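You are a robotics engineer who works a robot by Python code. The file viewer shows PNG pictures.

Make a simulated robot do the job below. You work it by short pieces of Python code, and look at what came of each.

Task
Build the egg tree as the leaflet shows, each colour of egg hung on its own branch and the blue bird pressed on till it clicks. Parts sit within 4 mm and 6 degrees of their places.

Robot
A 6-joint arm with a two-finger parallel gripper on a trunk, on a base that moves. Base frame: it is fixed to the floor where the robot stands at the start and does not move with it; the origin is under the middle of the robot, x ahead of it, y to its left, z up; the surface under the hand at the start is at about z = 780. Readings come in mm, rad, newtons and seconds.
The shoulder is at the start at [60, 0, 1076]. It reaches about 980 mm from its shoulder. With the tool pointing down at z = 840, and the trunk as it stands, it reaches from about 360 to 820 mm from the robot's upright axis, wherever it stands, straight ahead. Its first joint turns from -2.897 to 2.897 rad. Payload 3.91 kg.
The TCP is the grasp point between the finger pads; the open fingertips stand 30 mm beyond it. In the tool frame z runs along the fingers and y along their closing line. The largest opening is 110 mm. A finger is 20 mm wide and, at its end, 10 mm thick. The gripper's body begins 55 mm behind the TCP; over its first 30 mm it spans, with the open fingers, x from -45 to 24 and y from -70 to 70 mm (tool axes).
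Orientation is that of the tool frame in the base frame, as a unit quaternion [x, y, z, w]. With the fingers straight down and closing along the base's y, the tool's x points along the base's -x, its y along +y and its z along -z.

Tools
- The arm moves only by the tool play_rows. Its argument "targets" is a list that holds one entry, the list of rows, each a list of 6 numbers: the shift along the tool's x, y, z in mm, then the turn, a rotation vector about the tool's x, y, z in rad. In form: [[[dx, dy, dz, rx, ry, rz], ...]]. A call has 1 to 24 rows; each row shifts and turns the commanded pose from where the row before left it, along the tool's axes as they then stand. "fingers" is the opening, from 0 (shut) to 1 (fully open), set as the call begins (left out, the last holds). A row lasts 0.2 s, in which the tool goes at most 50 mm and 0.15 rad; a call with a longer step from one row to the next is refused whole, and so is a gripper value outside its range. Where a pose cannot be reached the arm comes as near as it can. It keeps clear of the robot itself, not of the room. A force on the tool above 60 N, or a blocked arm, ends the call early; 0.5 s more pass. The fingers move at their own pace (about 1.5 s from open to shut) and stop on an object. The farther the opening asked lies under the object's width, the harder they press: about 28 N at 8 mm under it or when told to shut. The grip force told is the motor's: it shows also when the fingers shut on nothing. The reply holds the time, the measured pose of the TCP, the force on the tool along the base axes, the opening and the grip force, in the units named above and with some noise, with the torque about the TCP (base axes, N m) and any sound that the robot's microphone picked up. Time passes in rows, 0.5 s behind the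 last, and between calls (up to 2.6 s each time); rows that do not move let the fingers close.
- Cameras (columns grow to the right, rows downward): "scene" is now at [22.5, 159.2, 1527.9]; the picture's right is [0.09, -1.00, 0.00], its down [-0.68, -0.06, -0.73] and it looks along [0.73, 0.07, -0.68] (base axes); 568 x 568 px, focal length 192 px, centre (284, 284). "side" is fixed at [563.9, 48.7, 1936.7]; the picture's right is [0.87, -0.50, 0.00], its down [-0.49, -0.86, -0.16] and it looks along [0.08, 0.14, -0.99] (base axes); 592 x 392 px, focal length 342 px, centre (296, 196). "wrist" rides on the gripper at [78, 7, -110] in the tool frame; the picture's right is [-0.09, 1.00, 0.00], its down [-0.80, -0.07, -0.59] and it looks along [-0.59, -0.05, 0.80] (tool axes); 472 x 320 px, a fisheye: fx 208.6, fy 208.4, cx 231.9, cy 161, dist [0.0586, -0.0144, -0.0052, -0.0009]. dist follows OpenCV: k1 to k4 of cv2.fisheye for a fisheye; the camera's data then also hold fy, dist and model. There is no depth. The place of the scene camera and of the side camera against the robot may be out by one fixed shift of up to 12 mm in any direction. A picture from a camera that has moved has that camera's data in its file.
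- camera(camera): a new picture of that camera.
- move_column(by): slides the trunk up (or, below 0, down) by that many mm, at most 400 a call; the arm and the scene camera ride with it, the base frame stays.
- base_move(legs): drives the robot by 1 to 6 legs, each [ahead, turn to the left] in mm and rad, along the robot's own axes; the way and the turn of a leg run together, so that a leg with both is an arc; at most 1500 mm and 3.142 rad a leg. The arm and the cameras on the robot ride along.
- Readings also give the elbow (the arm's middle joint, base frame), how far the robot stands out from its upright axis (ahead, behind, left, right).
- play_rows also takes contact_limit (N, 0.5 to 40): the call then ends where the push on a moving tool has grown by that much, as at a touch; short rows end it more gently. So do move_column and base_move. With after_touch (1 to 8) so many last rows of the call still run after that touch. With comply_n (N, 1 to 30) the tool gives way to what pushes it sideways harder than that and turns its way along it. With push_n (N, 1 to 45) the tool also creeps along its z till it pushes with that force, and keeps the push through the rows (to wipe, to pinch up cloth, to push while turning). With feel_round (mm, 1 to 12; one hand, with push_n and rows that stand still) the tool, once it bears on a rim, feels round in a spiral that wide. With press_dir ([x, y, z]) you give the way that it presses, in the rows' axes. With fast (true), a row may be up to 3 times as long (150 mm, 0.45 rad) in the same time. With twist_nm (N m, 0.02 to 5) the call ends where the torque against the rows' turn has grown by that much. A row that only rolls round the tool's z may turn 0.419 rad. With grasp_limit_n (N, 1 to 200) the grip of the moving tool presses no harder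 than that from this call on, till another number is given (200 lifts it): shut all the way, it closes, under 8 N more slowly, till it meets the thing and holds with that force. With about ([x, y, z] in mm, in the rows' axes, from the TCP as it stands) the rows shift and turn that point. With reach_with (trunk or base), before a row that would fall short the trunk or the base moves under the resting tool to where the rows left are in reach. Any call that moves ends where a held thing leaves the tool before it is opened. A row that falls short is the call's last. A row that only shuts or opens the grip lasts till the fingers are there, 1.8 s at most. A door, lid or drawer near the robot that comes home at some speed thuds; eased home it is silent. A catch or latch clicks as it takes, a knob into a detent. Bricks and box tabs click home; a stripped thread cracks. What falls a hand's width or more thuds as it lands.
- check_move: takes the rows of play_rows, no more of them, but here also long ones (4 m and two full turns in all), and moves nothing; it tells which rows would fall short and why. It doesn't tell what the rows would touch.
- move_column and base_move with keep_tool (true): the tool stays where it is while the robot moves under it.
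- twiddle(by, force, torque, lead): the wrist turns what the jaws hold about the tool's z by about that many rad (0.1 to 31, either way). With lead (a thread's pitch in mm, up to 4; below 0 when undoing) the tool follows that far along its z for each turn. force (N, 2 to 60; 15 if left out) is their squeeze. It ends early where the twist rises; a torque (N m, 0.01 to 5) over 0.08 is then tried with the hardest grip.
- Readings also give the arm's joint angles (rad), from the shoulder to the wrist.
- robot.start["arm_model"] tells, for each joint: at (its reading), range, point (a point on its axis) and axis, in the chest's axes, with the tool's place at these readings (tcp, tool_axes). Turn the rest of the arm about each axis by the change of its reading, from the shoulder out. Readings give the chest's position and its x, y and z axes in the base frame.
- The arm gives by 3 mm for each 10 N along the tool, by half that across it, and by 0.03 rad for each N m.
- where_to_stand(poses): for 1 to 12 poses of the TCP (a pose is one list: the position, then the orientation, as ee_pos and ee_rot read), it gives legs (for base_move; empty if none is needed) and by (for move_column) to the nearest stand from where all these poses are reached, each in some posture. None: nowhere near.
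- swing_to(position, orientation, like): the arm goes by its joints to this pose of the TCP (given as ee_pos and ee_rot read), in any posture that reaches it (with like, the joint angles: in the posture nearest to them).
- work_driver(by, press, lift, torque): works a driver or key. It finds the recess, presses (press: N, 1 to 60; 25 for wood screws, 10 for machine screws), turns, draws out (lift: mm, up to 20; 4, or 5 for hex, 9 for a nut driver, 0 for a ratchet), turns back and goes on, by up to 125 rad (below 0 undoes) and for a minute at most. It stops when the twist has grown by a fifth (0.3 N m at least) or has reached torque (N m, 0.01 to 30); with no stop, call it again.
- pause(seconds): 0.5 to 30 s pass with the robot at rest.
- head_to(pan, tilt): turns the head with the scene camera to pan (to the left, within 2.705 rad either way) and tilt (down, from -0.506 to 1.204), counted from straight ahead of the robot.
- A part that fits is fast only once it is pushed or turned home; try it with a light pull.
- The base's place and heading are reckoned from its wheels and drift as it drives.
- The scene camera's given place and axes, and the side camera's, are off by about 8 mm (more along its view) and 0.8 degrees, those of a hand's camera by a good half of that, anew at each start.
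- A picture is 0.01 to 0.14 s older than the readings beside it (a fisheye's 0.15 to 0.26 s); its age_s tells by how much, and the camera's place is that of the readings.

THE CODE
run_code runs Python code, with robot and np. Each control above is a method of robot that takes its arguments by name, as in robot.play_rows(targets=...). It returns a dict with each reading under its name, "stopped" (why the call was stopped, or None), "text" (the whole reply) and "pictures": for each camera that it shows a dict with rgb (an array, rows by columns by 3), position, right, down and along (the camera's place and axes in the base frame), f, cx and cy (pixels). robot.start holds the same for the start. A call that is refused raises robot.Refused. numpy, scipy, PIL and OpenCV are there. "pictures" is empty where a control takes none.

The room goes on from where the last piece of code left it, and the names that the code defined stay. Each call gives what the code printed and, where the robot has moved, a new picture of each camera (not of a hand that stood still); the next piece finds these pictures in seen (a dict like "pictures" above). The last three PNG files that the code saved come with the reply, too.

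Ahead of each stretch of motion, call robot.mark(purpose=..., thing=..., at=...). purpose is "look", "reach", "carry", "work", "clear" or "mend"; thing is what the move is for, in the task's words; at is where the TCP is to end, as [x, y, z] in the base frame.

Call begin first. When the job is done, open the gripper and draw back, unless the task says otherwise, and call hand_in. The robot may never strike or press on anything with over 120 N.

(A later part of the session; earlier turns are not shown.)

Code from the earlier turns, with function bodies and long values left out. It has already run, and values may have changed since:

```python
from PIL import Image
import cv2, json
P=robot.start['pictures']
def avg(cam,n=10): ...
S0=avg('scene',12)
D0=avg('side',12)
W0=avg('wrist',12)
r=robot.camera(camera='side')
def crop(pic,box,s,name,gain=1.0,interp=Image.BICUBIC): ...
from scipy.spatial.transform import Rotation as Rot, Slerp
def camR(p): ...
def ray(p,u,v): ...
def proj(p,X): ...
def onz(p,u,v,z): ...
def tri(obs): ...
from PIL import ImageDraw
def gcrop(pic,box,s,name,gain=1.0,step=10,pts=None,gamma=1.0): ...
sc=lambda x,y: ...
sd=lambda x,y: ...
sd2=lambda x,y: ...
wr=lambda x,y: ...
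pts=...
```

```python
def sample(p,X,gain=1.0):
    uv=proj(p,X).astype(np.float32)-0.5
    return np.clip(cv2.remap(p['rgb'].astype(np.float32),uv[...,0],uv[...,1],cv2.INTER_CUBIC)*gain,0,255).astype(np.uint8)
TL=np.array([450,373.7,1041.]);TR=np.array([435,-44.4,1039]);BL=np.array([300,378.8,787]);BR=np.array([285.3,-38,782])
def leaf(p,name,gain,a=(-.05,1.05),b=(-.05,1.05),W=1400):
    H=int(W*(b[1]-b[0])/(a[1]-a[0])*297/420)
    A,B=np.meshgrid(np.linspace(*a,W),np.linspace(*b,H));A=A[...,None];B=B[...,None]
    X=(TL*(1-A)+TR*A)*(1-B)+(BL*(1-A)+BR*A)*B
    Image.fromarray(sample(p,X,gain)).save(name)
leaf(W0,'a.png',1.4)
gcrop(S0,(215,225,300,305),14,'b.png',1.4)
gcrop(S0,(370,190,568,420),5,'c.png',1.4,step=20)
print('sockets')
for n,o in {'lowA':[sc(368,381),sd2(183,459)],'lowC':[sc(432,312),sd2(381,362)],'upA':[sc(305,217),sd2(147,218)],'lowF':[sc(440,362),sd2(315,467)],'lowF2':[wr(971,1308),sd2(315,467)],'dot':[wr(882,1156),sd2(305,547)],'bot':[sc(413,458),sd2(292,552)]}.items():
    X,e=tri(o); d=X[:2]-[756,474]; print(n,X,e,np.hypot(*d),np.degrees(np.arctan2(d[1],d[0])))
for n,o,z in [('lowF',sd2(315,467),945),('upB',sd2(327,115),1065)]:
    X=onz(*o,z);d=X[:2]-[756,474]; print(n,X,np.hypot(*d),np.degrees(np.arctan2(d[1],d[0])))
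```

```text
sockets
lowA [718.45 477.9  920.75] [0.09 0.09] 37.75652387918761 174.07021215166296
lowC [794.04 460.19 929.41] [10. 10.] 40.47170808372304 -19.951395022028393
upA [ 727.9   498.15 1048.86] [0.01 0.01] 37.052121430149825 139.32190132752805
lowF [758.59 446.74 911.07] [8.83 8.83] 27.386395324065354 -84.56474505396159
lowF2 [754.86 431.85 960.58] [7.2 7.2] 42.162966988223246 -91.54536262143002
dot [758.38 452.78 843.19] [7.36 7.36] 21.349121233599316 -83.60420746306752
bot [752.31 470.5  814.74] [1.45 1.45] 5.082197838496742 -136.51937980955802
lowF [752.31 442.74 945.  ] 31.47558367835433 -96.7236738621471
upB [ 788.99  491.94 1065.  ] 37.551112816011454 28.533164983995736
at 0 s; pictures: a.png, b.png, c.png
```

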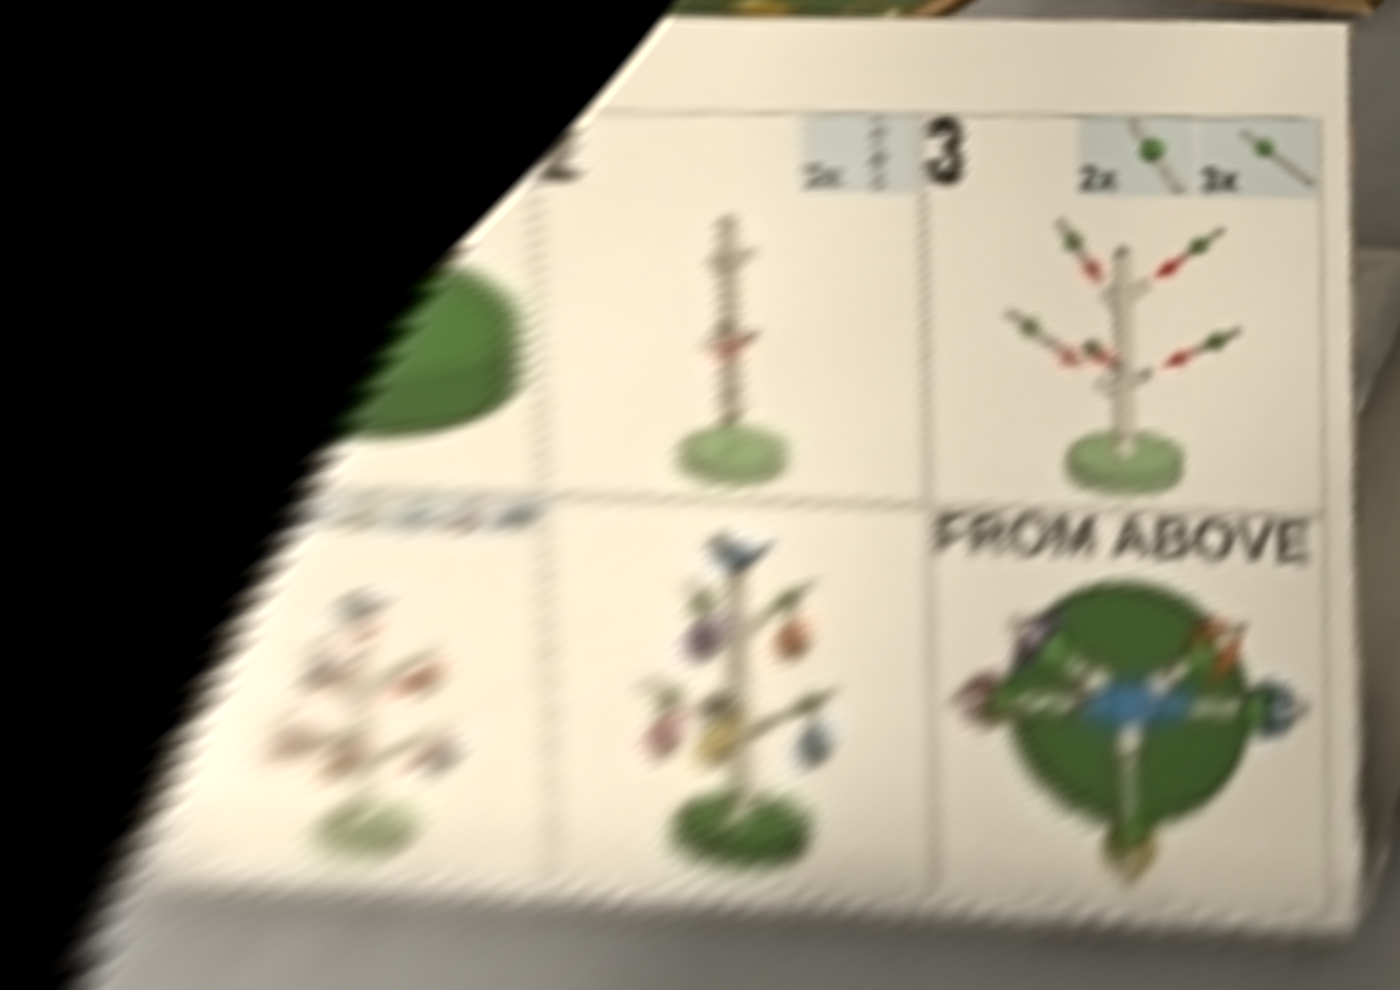

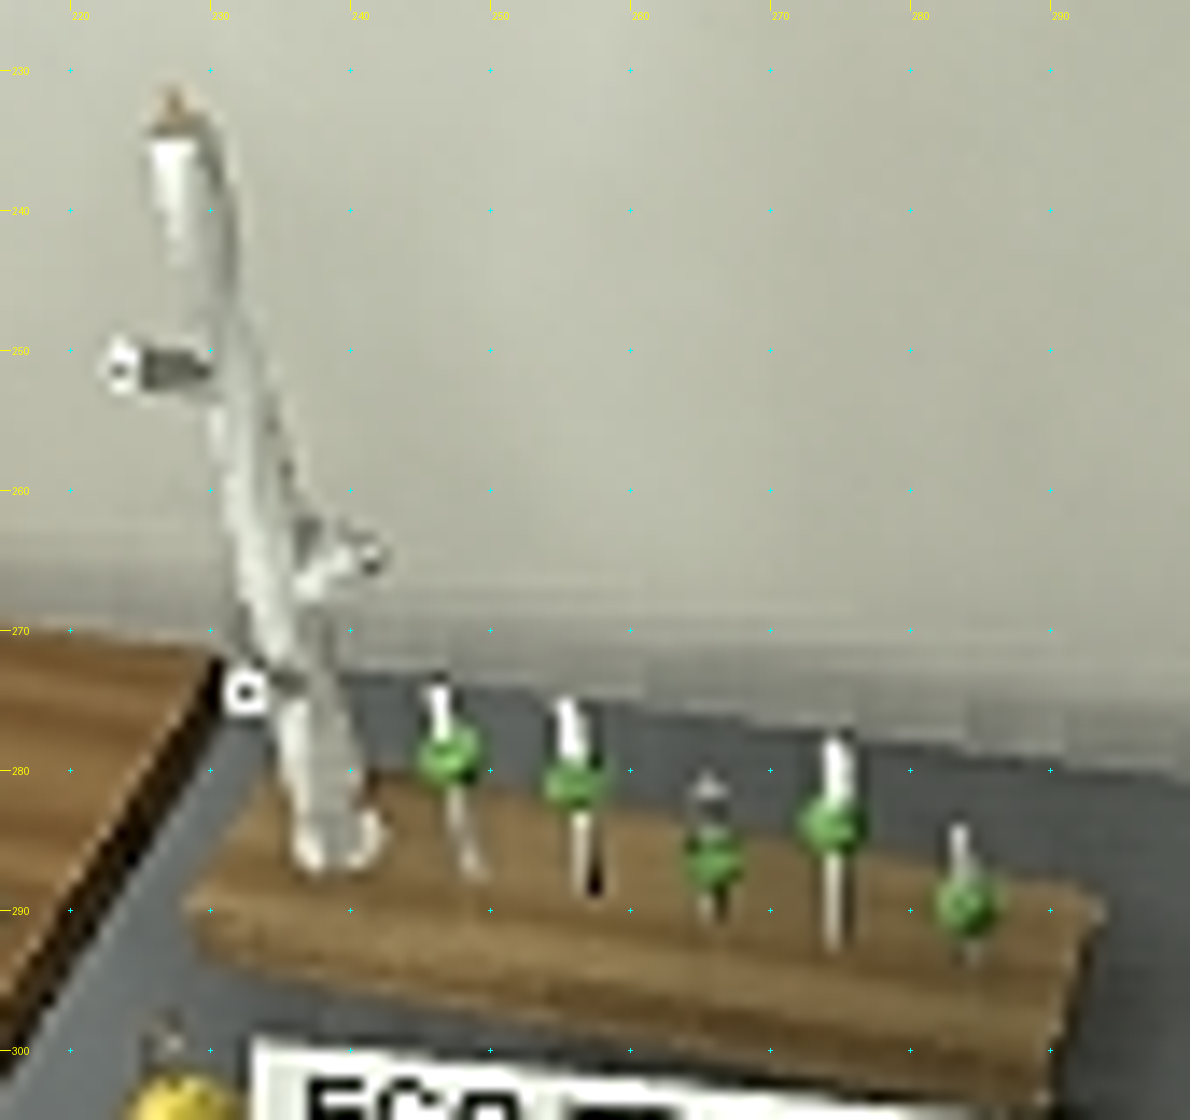

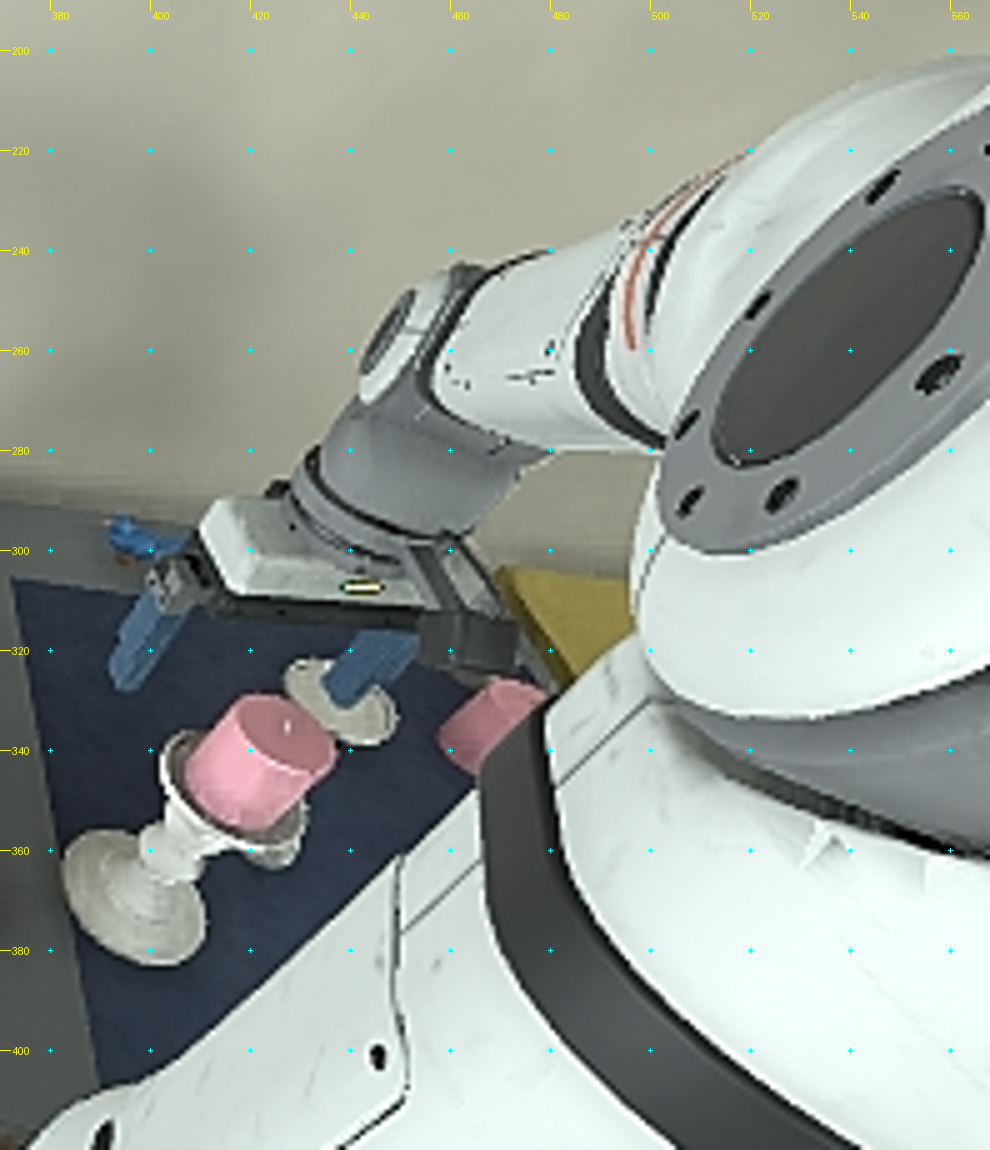

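```python
AM=robot.start['arm_model']
q_at=np.array(AM['at']);q_rng=np.array(AM['range']);Jp=np.array(AM['point']);Ja=np.array(AM['axis'])
JI=[0,1,3,4,5,6]
def rotv(v): return Rot.from_rotvec(v).as_matrix()
def fk(q,chest=(0.5,-0.3,1076.2),full=False):
    R=np.eye(3);t=np.array(chest,float);pts=[];axs=[]
    for i in JI:
        a=Ja[i]/np.linalg.norm(Ja[i]); pts.append(R@Jp[i]+t); axs.append(R@a)
        th=q[i]-q_at[i];K=np.array([[0,-a[2],a[1]],[a[2],0,-a[0]],[-a[1],a[0],0]])
        Ri=np.eye(3)+np.sin(th)*K+(1-np.cos(th))*K@K
        t=t+R@(Jp[i]-Ri@Jp[i]);R=R@Ri
    p=R@np.array(AM['tcp'])+t; Rt=R@np.array(AM['tool_axes']).T
    return (p,Rt,np.array(pts),np.array(axs)) if full else (p,Rt)
def ik(p,R,q0=None,cz=1076.2,it=60):
    q=(q_at if q0 is None else np.array(q0)).copy()
    for k in range(it):
        pp,RR,pts,axs=fk(q,(0.5,-0.3,cz),True)
        e=np.r_[(p-pp)/300,Rot.from_matrix(R@RR.T).as_rotvec()]
        if np.linalg.norm(e)<1e-4:break
        J=np.r_[np.cross(axs,pp-pts).T/300,axs.T]
        dq=J.T@np.linalg.solve(J@J.T+1e-4*np.eye(6),e)
        m=np.abs(dq).max()
        if m>0.3:dq*=0.3/m
        q[JI]+=dq;q=np.clip(q,q_rng[:,0],q_rng[:,1])
    return q,np.linalg.norm(e)
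def Rz(a): return rotv([0,0,np.radians(a)])
def Rtool(az,tilt,roll=0):
    # fingers point toward azimuth az, 'tilt' degrees from straight down; camera on the near/under side
    return Rz(az)@rotv([0,-np.radians(tilt),0])@np.diag([-1.,1,-1])@Rz(roll)
for k in ['ee_pos','ee_rot','wrist_force','joint angles']: print(k,repr(robot.start[k]))
for tilt in (15,20,30,45):
  for z in (990,1090):
    for az in (34,50):
        print(tilt,z,az,*ik(np.array([756,474,z]),Rtool(az,tilt)),*ik(np.array([700,0,z]),Rtool(az-98,tilt)))
gcrop(W0,(80,110,200,230),9,'a.png',2.0)
gcrop(W0,(270,100,390,220),9,'b.png',2.0)
gcrop(W0,(0,0,472,320),3,'c.png',1.6,step=40,pts=proj(W0,np.array(robot.start['ee_pos'])+np.array([[-x,y,-z] for x in(-10,10) for y in(-55,55) for z in (30,20,10,0,-10,-20,-30,-40)])))
```

```text
ee_pos [380.8, -199.4, 1091.6]
ee_rot [0.0, 1.0, 0.0, 0.0]
wrist_force [-1.0, 0.0, 0.5]
joint angles [0.555, 0.031, 0.0, 2.14, 0.0, 0.97, -0.555]
15 990 34 [-0.6   1.21  0.    0.46 -0.    1.21  0.01] 0.07653078803140648 [-0.08  0.7   0.    1.44 -0.31  0.92  1.37] 5.796935605450798e-05
15 990 50 [-0.58  1.22  0.    0.44  0.08  1.23 -0.31] 0.08407988208024908 [-0.07  0.67  0.    1.5  -0.28  0.83  1.08] 8.010490513634439e-05
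15 1090 34 [-0.6   1.12  0.    0.39 -0.    1.37  0.01] 0.14631198555784128 [-0.08  0.61  0.    1.33 -0.27  1.13  1.3 ] 1.2840396398355708e-05
15 1090 50 [-0.58  1.13  0.    0.37  0.07  1.39 -0.3 ] 0.15434564219556965 [-0.07  0.57  0.    1.38 -0.24  1.03  1.01] 1.638926947204424e-05
20 990 34 [-0.6   1.45  0.    0.03 -0.    1.37  0.01] 0.020086700075571087 [-0.1   0.69  0.    1.47 -0.42  0.89  1.48] 2.3593085532055446e-07
20 990 50 [-0.57  1.27  0.    0.33  0.11  1.2  -0.32] 0.03581708944506298 [-0.09  0.66  0.    1.55 -0.41  0.77  1.2 ] 4.3219289806828005e-07
20 1090 34 [-0.6   1.11  0.    0.41 -0.    1.27  0.01] 0.0858435051666545 [-0.1   0.59  0.    1.36 -0.37  1.09  1.38] 4.2766565621034014e-08
20 1090 50 [-0.57  1.12  0.    0.39  0.1   1.29 -0.31] 0.09636204876388256 [-0.09  0.55  0.    1.44 -0.34  0.97  1.09] 4.4143616367859307e-08
30 990 34 [-0.6   1.09  0.    0.74 -0.    0.78  0.01] 1.3619840818530194e-05 [-0.15  0.69  0.    1.53 -0.67  0.88  1.7 ] 1.0300569616631657e-07
30 990 50 [-0.56  1.11  0.    0.7   0.21  0.84 -0.41] 2.729888114307633e-05 [-0.13  0.64  0.    1.63 -0.71  0.69  1.48] 1.50514559217642e-06
30 1090 34 [-0.6   1.07  0.    0.52 -0.    1.03  0.01] 7.27107681422449e-06 [-0.15  0.58  0.    1.43 -0.58  1.05  1.55] 5.372240806265541e-06
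30 1090 50 [-0.56  1.11  0.    0.44  0.17  1.1  -0.35] 3.91984974613557e-05 [-0.13  0.52  0.    1.53 -0.57  0.86  1.3 ] 1.6468360968102643e-05
45 990 34 [-0.6   0.97  0.    1.08 -0.01  0.31  0.02] 2.35065121501849e-05 [-0.22  0.71  0.    1.59 -1.03  0.94  2.02] 1.9174849800266146e-06
45 990 50 [-0.54  0.99  0.    1.04  0.59  0.42 -0.79] 2.3559337703309892e-05 [-0.2   0.64  0.    1.73 -1.21  0.71  1.98] 4.187583548125778e-07
45 1090 34 [-0.6   0.88  0.    0.98 -0.01  0.5   0.01] 4.36950988826783e-05 [-0.22  0.58  0.    1.52 -0.92  1.05  1.82] 1.7537325973952978e-05
45 1090 50 [-0.54  0.9   0.    0.94  0.42  0.59 -0.6 ] 5.6678227830670205e-05 [-0.2   0.5   0.    1.66 -1.    0.8   1.7 ] 3.053246690069943e-07
at 0 s; pictures: a.png, b.png, c.png
```

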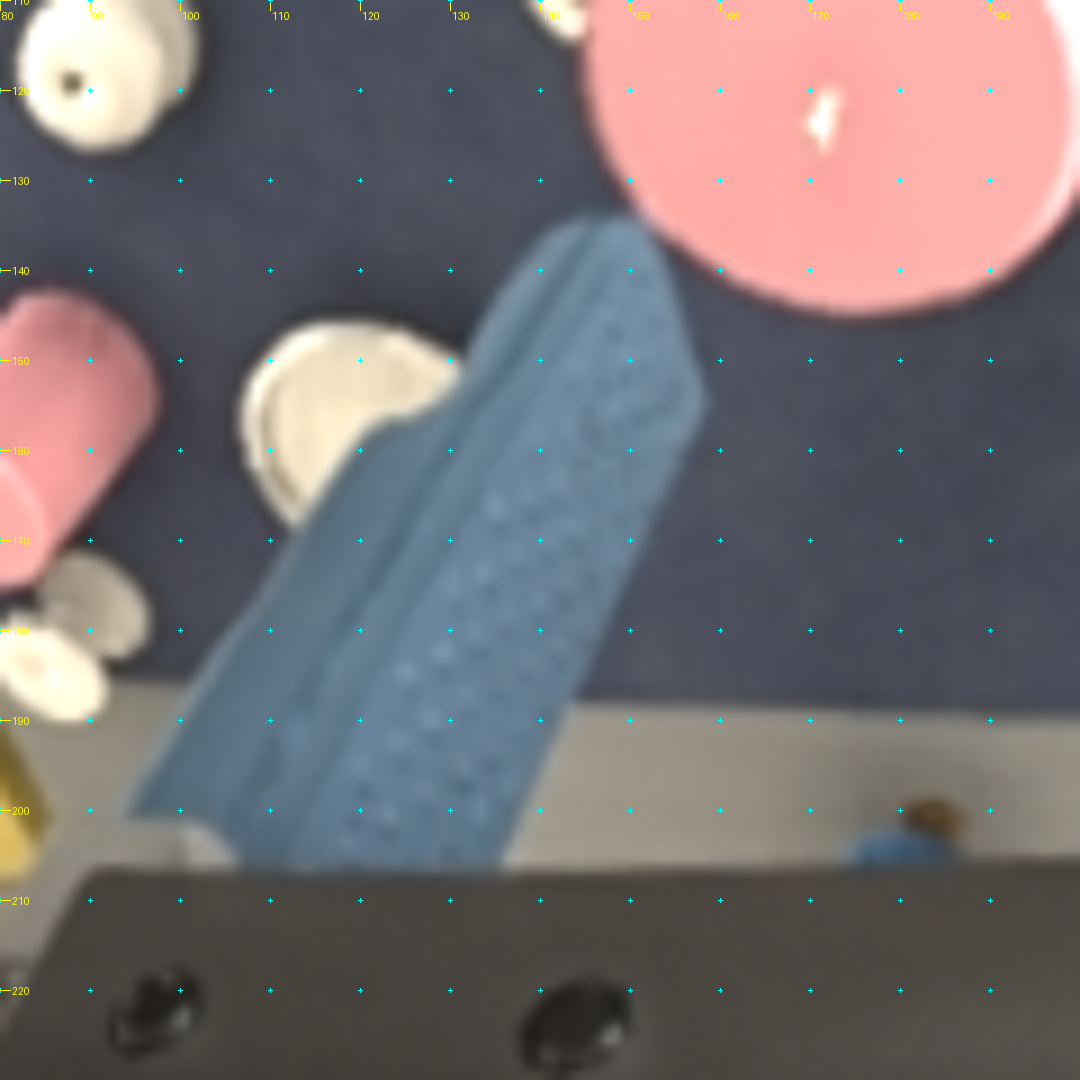

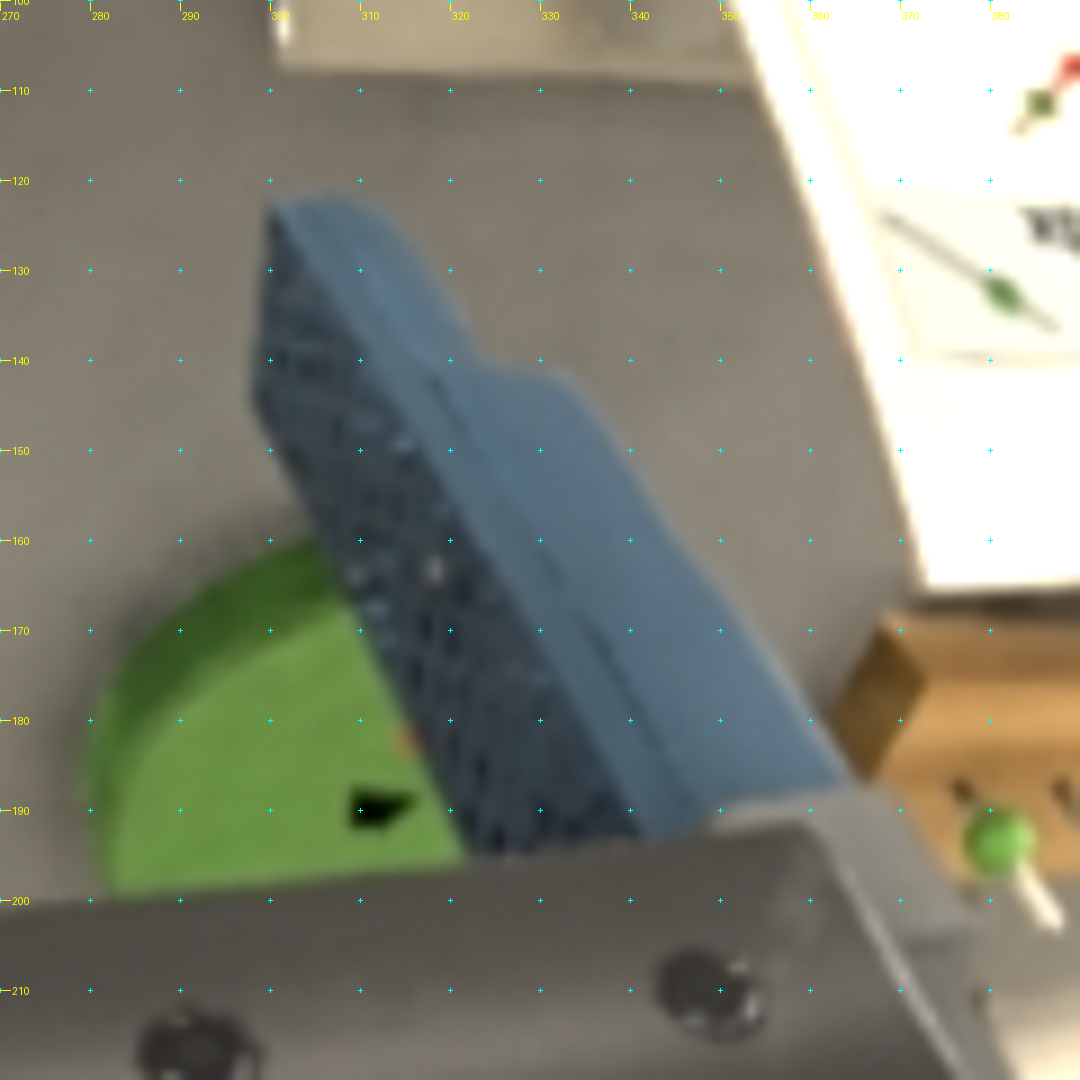

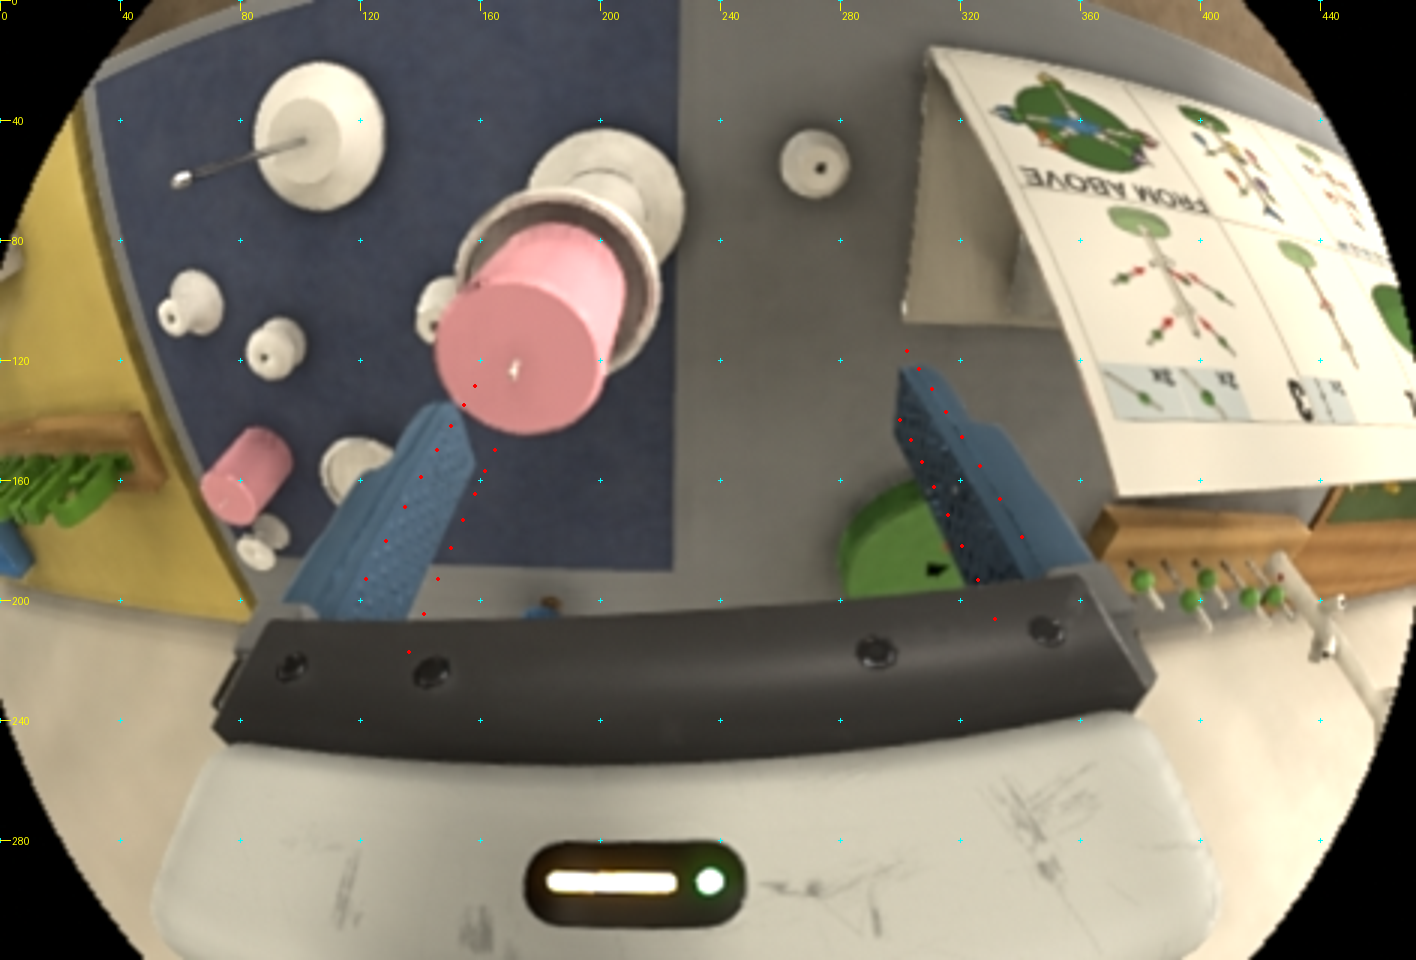

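```python
from scipy.interpolate import CubicSpline, PchipInterpolator
import pickle
ST={'p':np.array(robot.start['ee_pos']),'R':Rot.from_quat(robot.start['ee_rot']).as_matrix(),'last':robot.start}
LOG=[]
def meas(r=None):
    r=r or ST['last']; return np.array(r['ee_pos'],float),Rot.from_quat(r['ee_rot']).as_matrix()
def path(wps,v=40,w=0.12,p0=None,R0=None,blend=60,nmin=2):
    ps=[ST['p'] if p0 is None else p0]+[np.array(a,float) for a,b in wps]; Rs=[ST['R'] if R0 is None else R0]+[b for a,b in wps]
    seg=[max(np.linalg.norm(ps[i+1]-ps[i])/v,Rot.from_matrix(Rs[i].T@Rs[i+1]).magnitude()/w,1e-3) for i in range(len(wps))]
    s=np.r_[0,np.cumsum(seg)]
    Q=Rot.from_matrix(np.array(Rs)); sl=Slerp(s,Q); ps=np.array(ps)
    lin=lambda t:(np.array([np.interp(t,s,ps[:,k]) for k in range(3)]),sl(np.clip(t,0,s[-1])))
    def at(t):
        for i in range(1,len(s)-1):
            b=min(blend/v,seg[i-1]/2,seg[i]/2)
            if abs(t-s[i])<b:
                u=(t-s[i]+b)/(2*b); A,B,C=lin(s[i]-b),lin(s[i]),lin(s[i]+b); wt=[(1-u)**2,2*u*(1-u),u*u]
                return wt[0]*A[0]+wt[1]*B[0]+wt[2]*C[0],Rot.concatenate([A[1],B[1],C[1]]).mean(wt).as_matrix()
        a=lin(t);return a[0],a[1].as_matrix()
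    n=nmin
    while True:
        wt=np.minimum(1,np.minimum(np.arange(1,n+1),np.arange(n,0,-1))/2.5)
        if wt.sum()>=s[-1]:break
        n+=1
    return [at(t) for t in np.cumsum(wt)/wt.sum()*s[-1]]
def rows_of(poses,p=None,R=None):
    p=ST['p'] if p is None else p;R=ST['R'] if R is None else R;out=[]
    for a,b in poses:
        out.append([float(x) for x in np.r_[R.T@(a-p),Rot.from_matrix(R.T@b).as_rotvec()]]);p,R=a,b
    return out
def report(r):
    p,R=meas(r)
    print('stopped:',r['stopped'],'| pos',p,'err',p-ST['p'],'rerr(deg)',np.degrees(Rot.from_matrix(R@ST['R'].T).as_rotvec()),'F',r['wrist_force'],'T',r['ft_torque'],'gap',r['finger_gap'],r['finger_force'],'q',r['joint angles'],'chest',r['chest position'])
    ex={k:v for k,v in r.items() if k not in robot.start}
    if ex: print('   extra',ex)
def play(poses,gap=None,hold=0,**kw):
    poses=list(poses)+[poses[-1]]*hold
    while poses:
        ch,poses=poses[:24],poses[24:]
        if gap is not None: kw['fingers']=float(np.clip(gap/110,0,1))
        r=robot.play_rows(targets=[rows_of(ch)],**kw)
        ST['last']=r; ST['p'],ST['R']=ch[-1]; LOG.append({k:v for k,v in r.items() if k!='pictures'})
        if r['stopped'] or not poses: report(r)
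        if r['stopped']:
            ST['p'],ST['R']=meas(r);break
    return r
def go(wps,gap=None,v=40,w=0.12,blend=60,hold=0,**kw):
    return play(path(wps,v,w,blend=blend),gap,hold,**kw)
W={}
W0['tp'],W0['tR']=meas(robot.start);W0['gap']=110.1;W0.pop('ims');W['start']=W0
def snap(name,n=10):
    ims=[];ps=[]
    for i in range(n):
        p=robot.camera(camera='wrist')['pictures']['wrist'];ims.append(p['rgb'].astype(float));ps.append(p)
    q=dict(p);q['rgb']=np.mean(ims,0)
    for k in('position','right','down','along'): q[k]=np.mean([a[k] for a in ps],0)
    q['tp'],q['tR']=meas();q['gap']=ST['last']['finger_gap'];W[name]=q
    print(name,'cam in tool',q['tR'].T@(q['position']-q['tp']),'sd',np.std([a['position'] for a in ps],0),'imgsd',np.std(ims,0).mean())
    return q
def mark(purpose,thing,at): robot.mark(purpose=purpose,thing=thing,at=[float(x) for x in at])
mark('reach','trunk of the egg tree',[756,474,1000])
r=go([([560,-140,1085],Rtool(0,0)),([690,-30,990],Rtool(0,0))],hold=1)
print(r['text'])
snap('a1'); gcrop(W['a1'],(0,0,472,320),3,'a.png',1.5,step=40)
```

```text
stopped: None | pos [691.2 -27.7 990.6] err [1.2 2.3 0.6] rerr(deg) [0. 0. 0.] F [-0.6, 0.2, 0.1] T [-0.04, -0.04, -0.01] gap 110.1 0.1 q [0.045, 0.726, 0.0, 1.377, 0.0, 1.04, -0.045] chest [0.4, -0.3, 1076.2]
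   extra {"joints allow a turn about the tool's z of": [2.967, -2.967]}
t: 3.0
ee_pos: [691.2, -27.7, 990.6]
ee_rot: [0.0, 1.0, 0.0, 0.0]
wrist_force: [-0.6, 0.2, 0.1]
ft_torque: [-0.04, -0.04, -0.01]
finger_gap: 110.1
finger_force: 0.1
joint angles: [0.045, 0.726, 0.0, 1.377, 0.0, 1.04, -0.045]
elbow: [351.7, -14.8, 1350.7]
joints allow a turn about the tool's z of: [2.967, -2.967]
trunk travel left (down, up): [-501.0, 109.0]
robot x, y, heading: [-0.3, 5.7, 0.0]
stands out: [736.0, 260.0, 263.0, 263.0]
chest position: [0.4, -0.3, 1076.2]
chest axes: [[1.0, 0.0, 0.0], [0.0, 1.0, 0.0], [0.0, 0.0, 1.0]]
head pan, tilt: [0.093, 0.749]
a1 cam in tool [  77.4    7.8 -108.9] sd [0. 0. 0.] imgsd 2.0773525437676312
at 3 s; pictures: scene, wrist, side, a.png
```

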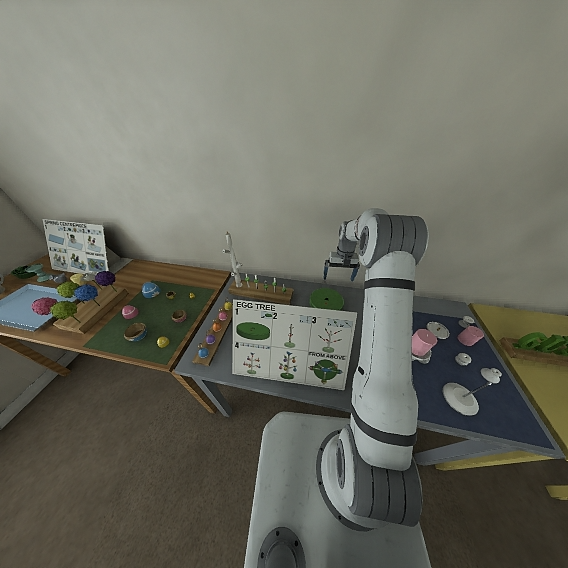

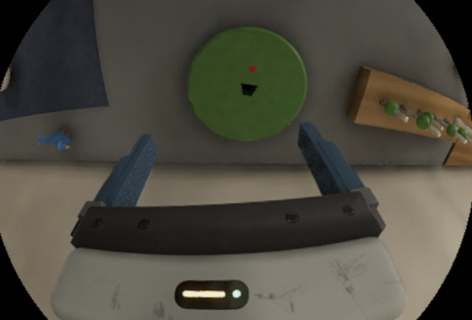

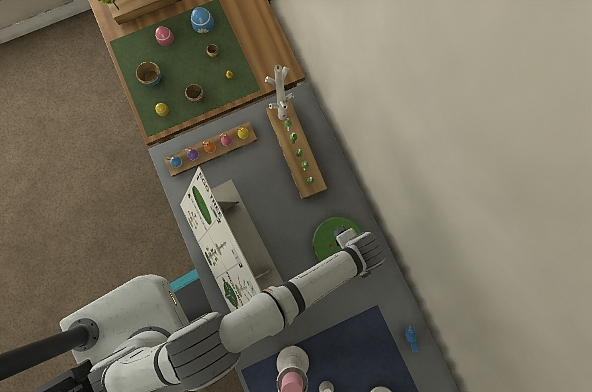

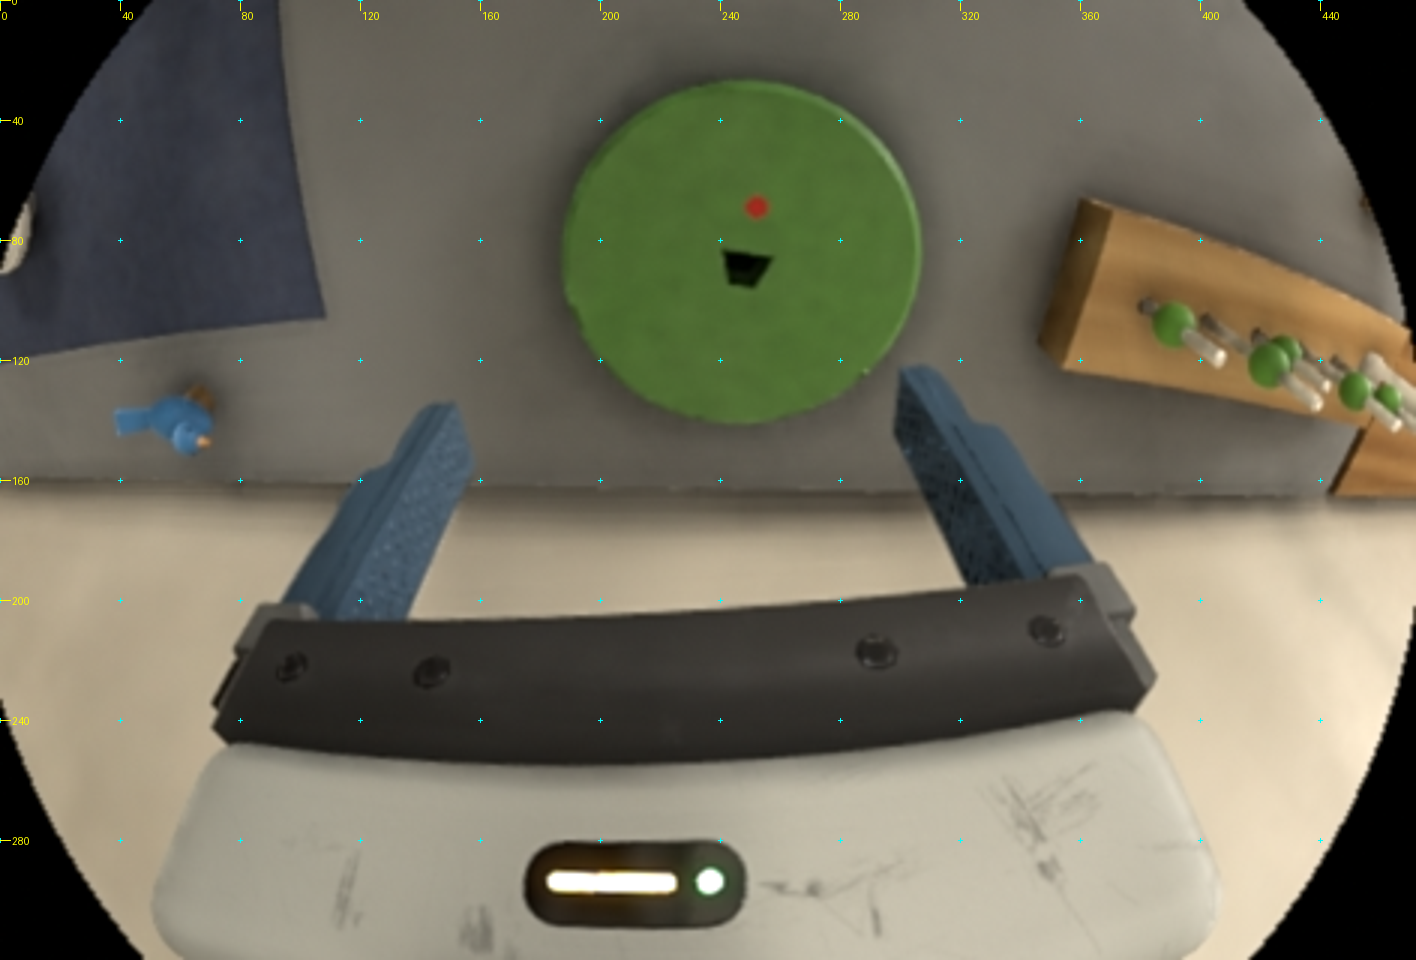

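```python
print(r['pictures'].keys())
for p in [W0,r['pictures'].get('wrist'),W['a1'],seen['wrist'],robot.camera(camera='wrist')['pictures']['wrist']]:
    if p: print(repr(p['position'].tolist()),p['right'].tolist(),p['down'].tolist(),p['along'].tolist())
print(fk(np.array(r['joint angles']))[0],fk(np.array(robot.start['joint angles']))[0])
S1=avg('scene',6);D1=avg('side',6)
gcrop(W['a1'],(225,55,275,105),18,'a.png',2.2,gamma=0.8,step=5)
gcrop(W['a1'],(340,55,472,160),9,'b.png',1.5)
gcrop(D1,(150,200,400,390),5,'c.png',1.5,step=20)
```

```text
dict_keys([])
[304.1, -191.5, 1201.2] [0.0876, 0.9961, 0.0006] [0.8011, -0.0708, 0.5943] [0.5921, -0.0515, -0.8042]
[613.8000000000001, -19.900000000000002, 1099.5] [0.08620000000000001, 0.9962, -0.0012999999999999997] [0.8023, -0.0687, 0.5928000000000001] [0.5906000000000001, -0.05220000000000001, -0.8053000000000001]
[613.8, -19.9, 1099.5] [0.0862, 0.9962, -0.0013] [0.8023, -0.0687, 0.5928] [0.5906, -0.0522, -0.8053]
[613.8, -19.9, 1099.5] [0.0862, 0.9962, -0.0013] [0.8023, -0.0687, 0.5928] [0.5906, -0.0522, -0.8053]
[691.26 -28.76 990.15] [ 380.8  -198.96 1092.17]
at 3 s; pictures: a.png, b.png, c.png
```

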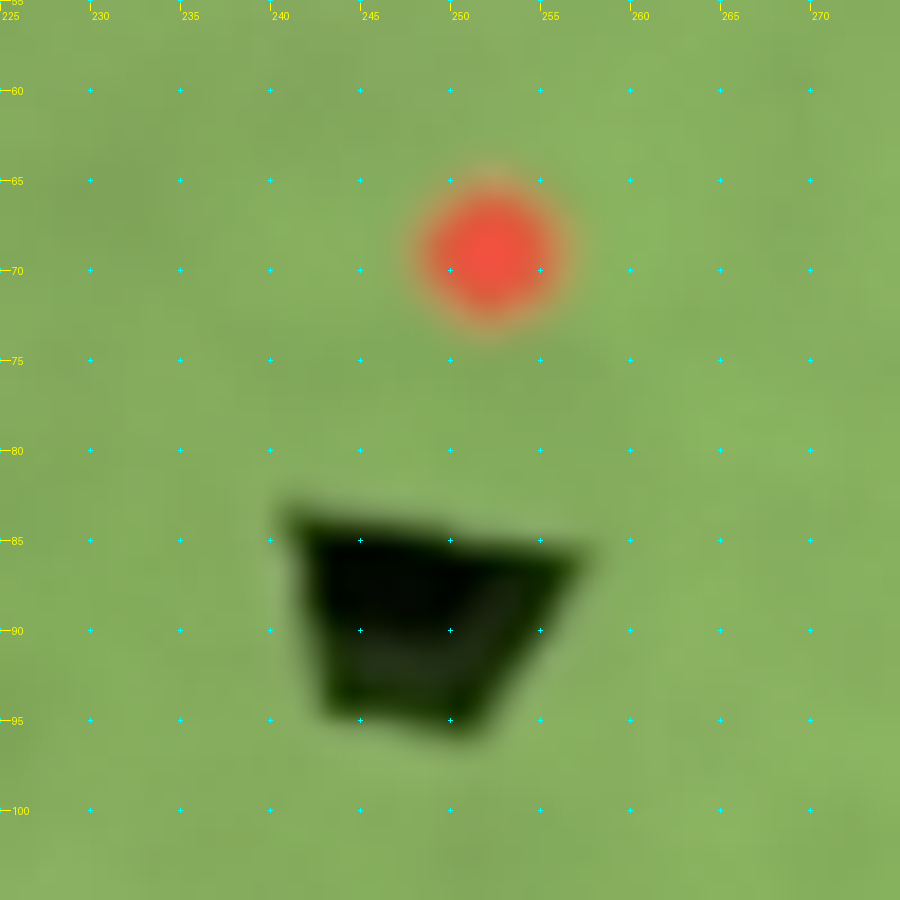

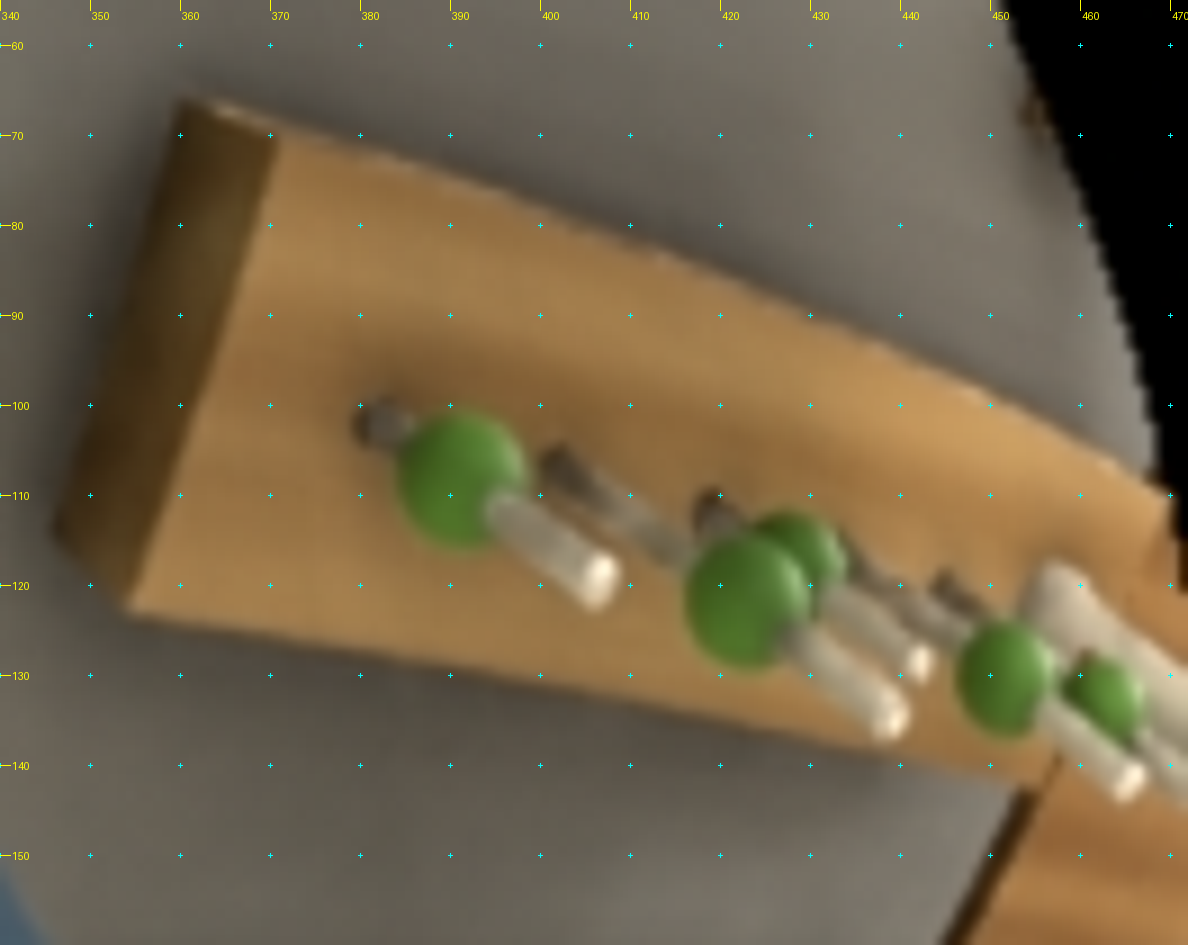

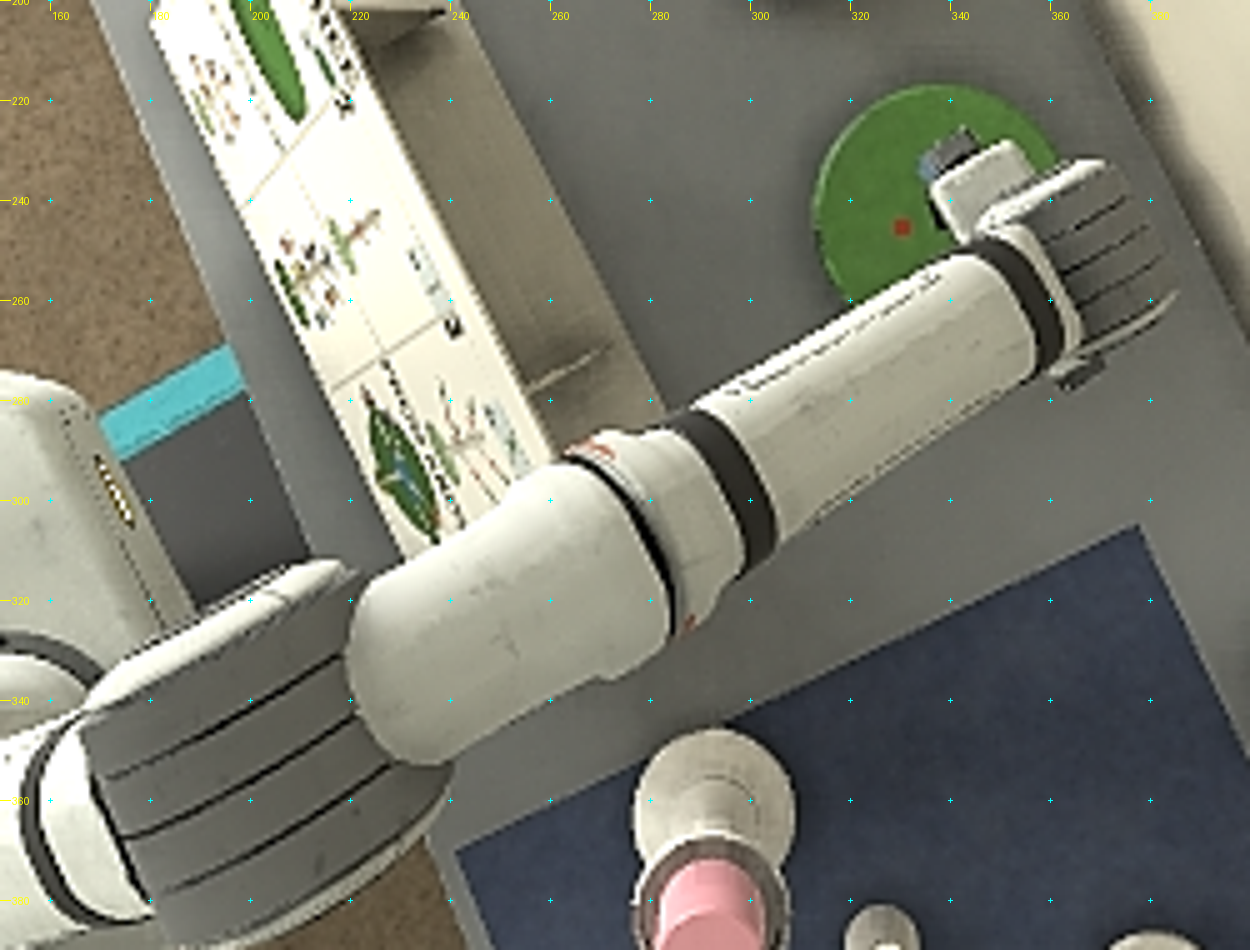

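```python
r=go([([690,105,985],Rtool(12,8))],gap=80,hold=1)
print(r['ee_rot']);snap('a2')
r=go([([660,285,985],Rtool(8,25))],gap=46,hold=1)
print(r['ee_rot']);snap('a3')
gcrop(W['a2'],(0,0,472,240),3,'a.png',1.5,step=40);gcrop(W['a3'],(0,0,472,280),3,'b.png',1.5,step=40)
```

```text
stopped: None | pos [688.1 106.3 985.4] err [-1.9  1.3  0.4] rerr(deg) [-0.04  0.15 -0.14] F [-0.5, 0.9, -0.4] T [0.02, 0.0, 0.0] gap 79.7 0.0 q [-0.166, 0.681, 0.0, 1.48, 0.007, 0.843, -0.044] chest [0.6, -0.2, 1076.2]
   extra {"joints allow a turn about the tool's z of": [2.967, -2.967]}
[-0.103, 0.992, 0.007, 0.068]
a2 cam in tool [  75.71    7.22 -109.45] sd [0. 0. 0.] imgsd 2.3761741613670804
stopped: None | pos [660.  286.6 985.6] err [0.  1.6 0.6] rerr(deg) [-0.01 -0.01 -0.01] F [-0.3, 0.3, 0.7] T [0.0, -0.02, -0.02] gap 45.8 0.0 q [-0.49, 0.644, 0.0, 1.604, -0.309, 0.501, 0.593] chest [0.7, -0.4, 1076.2]
   extra {"joints allow a turn about the tool's z of": [2.443, -3.491]}
[-0.068, 0.974, 0.015, 0.216]
a3 cam in tool [  77.02    6.97 -109.19] sd [0. 0. 0.] imgsd 3.219020970126729
at 7 s; pictures: scene, wrist, side, a.png, b.png
```

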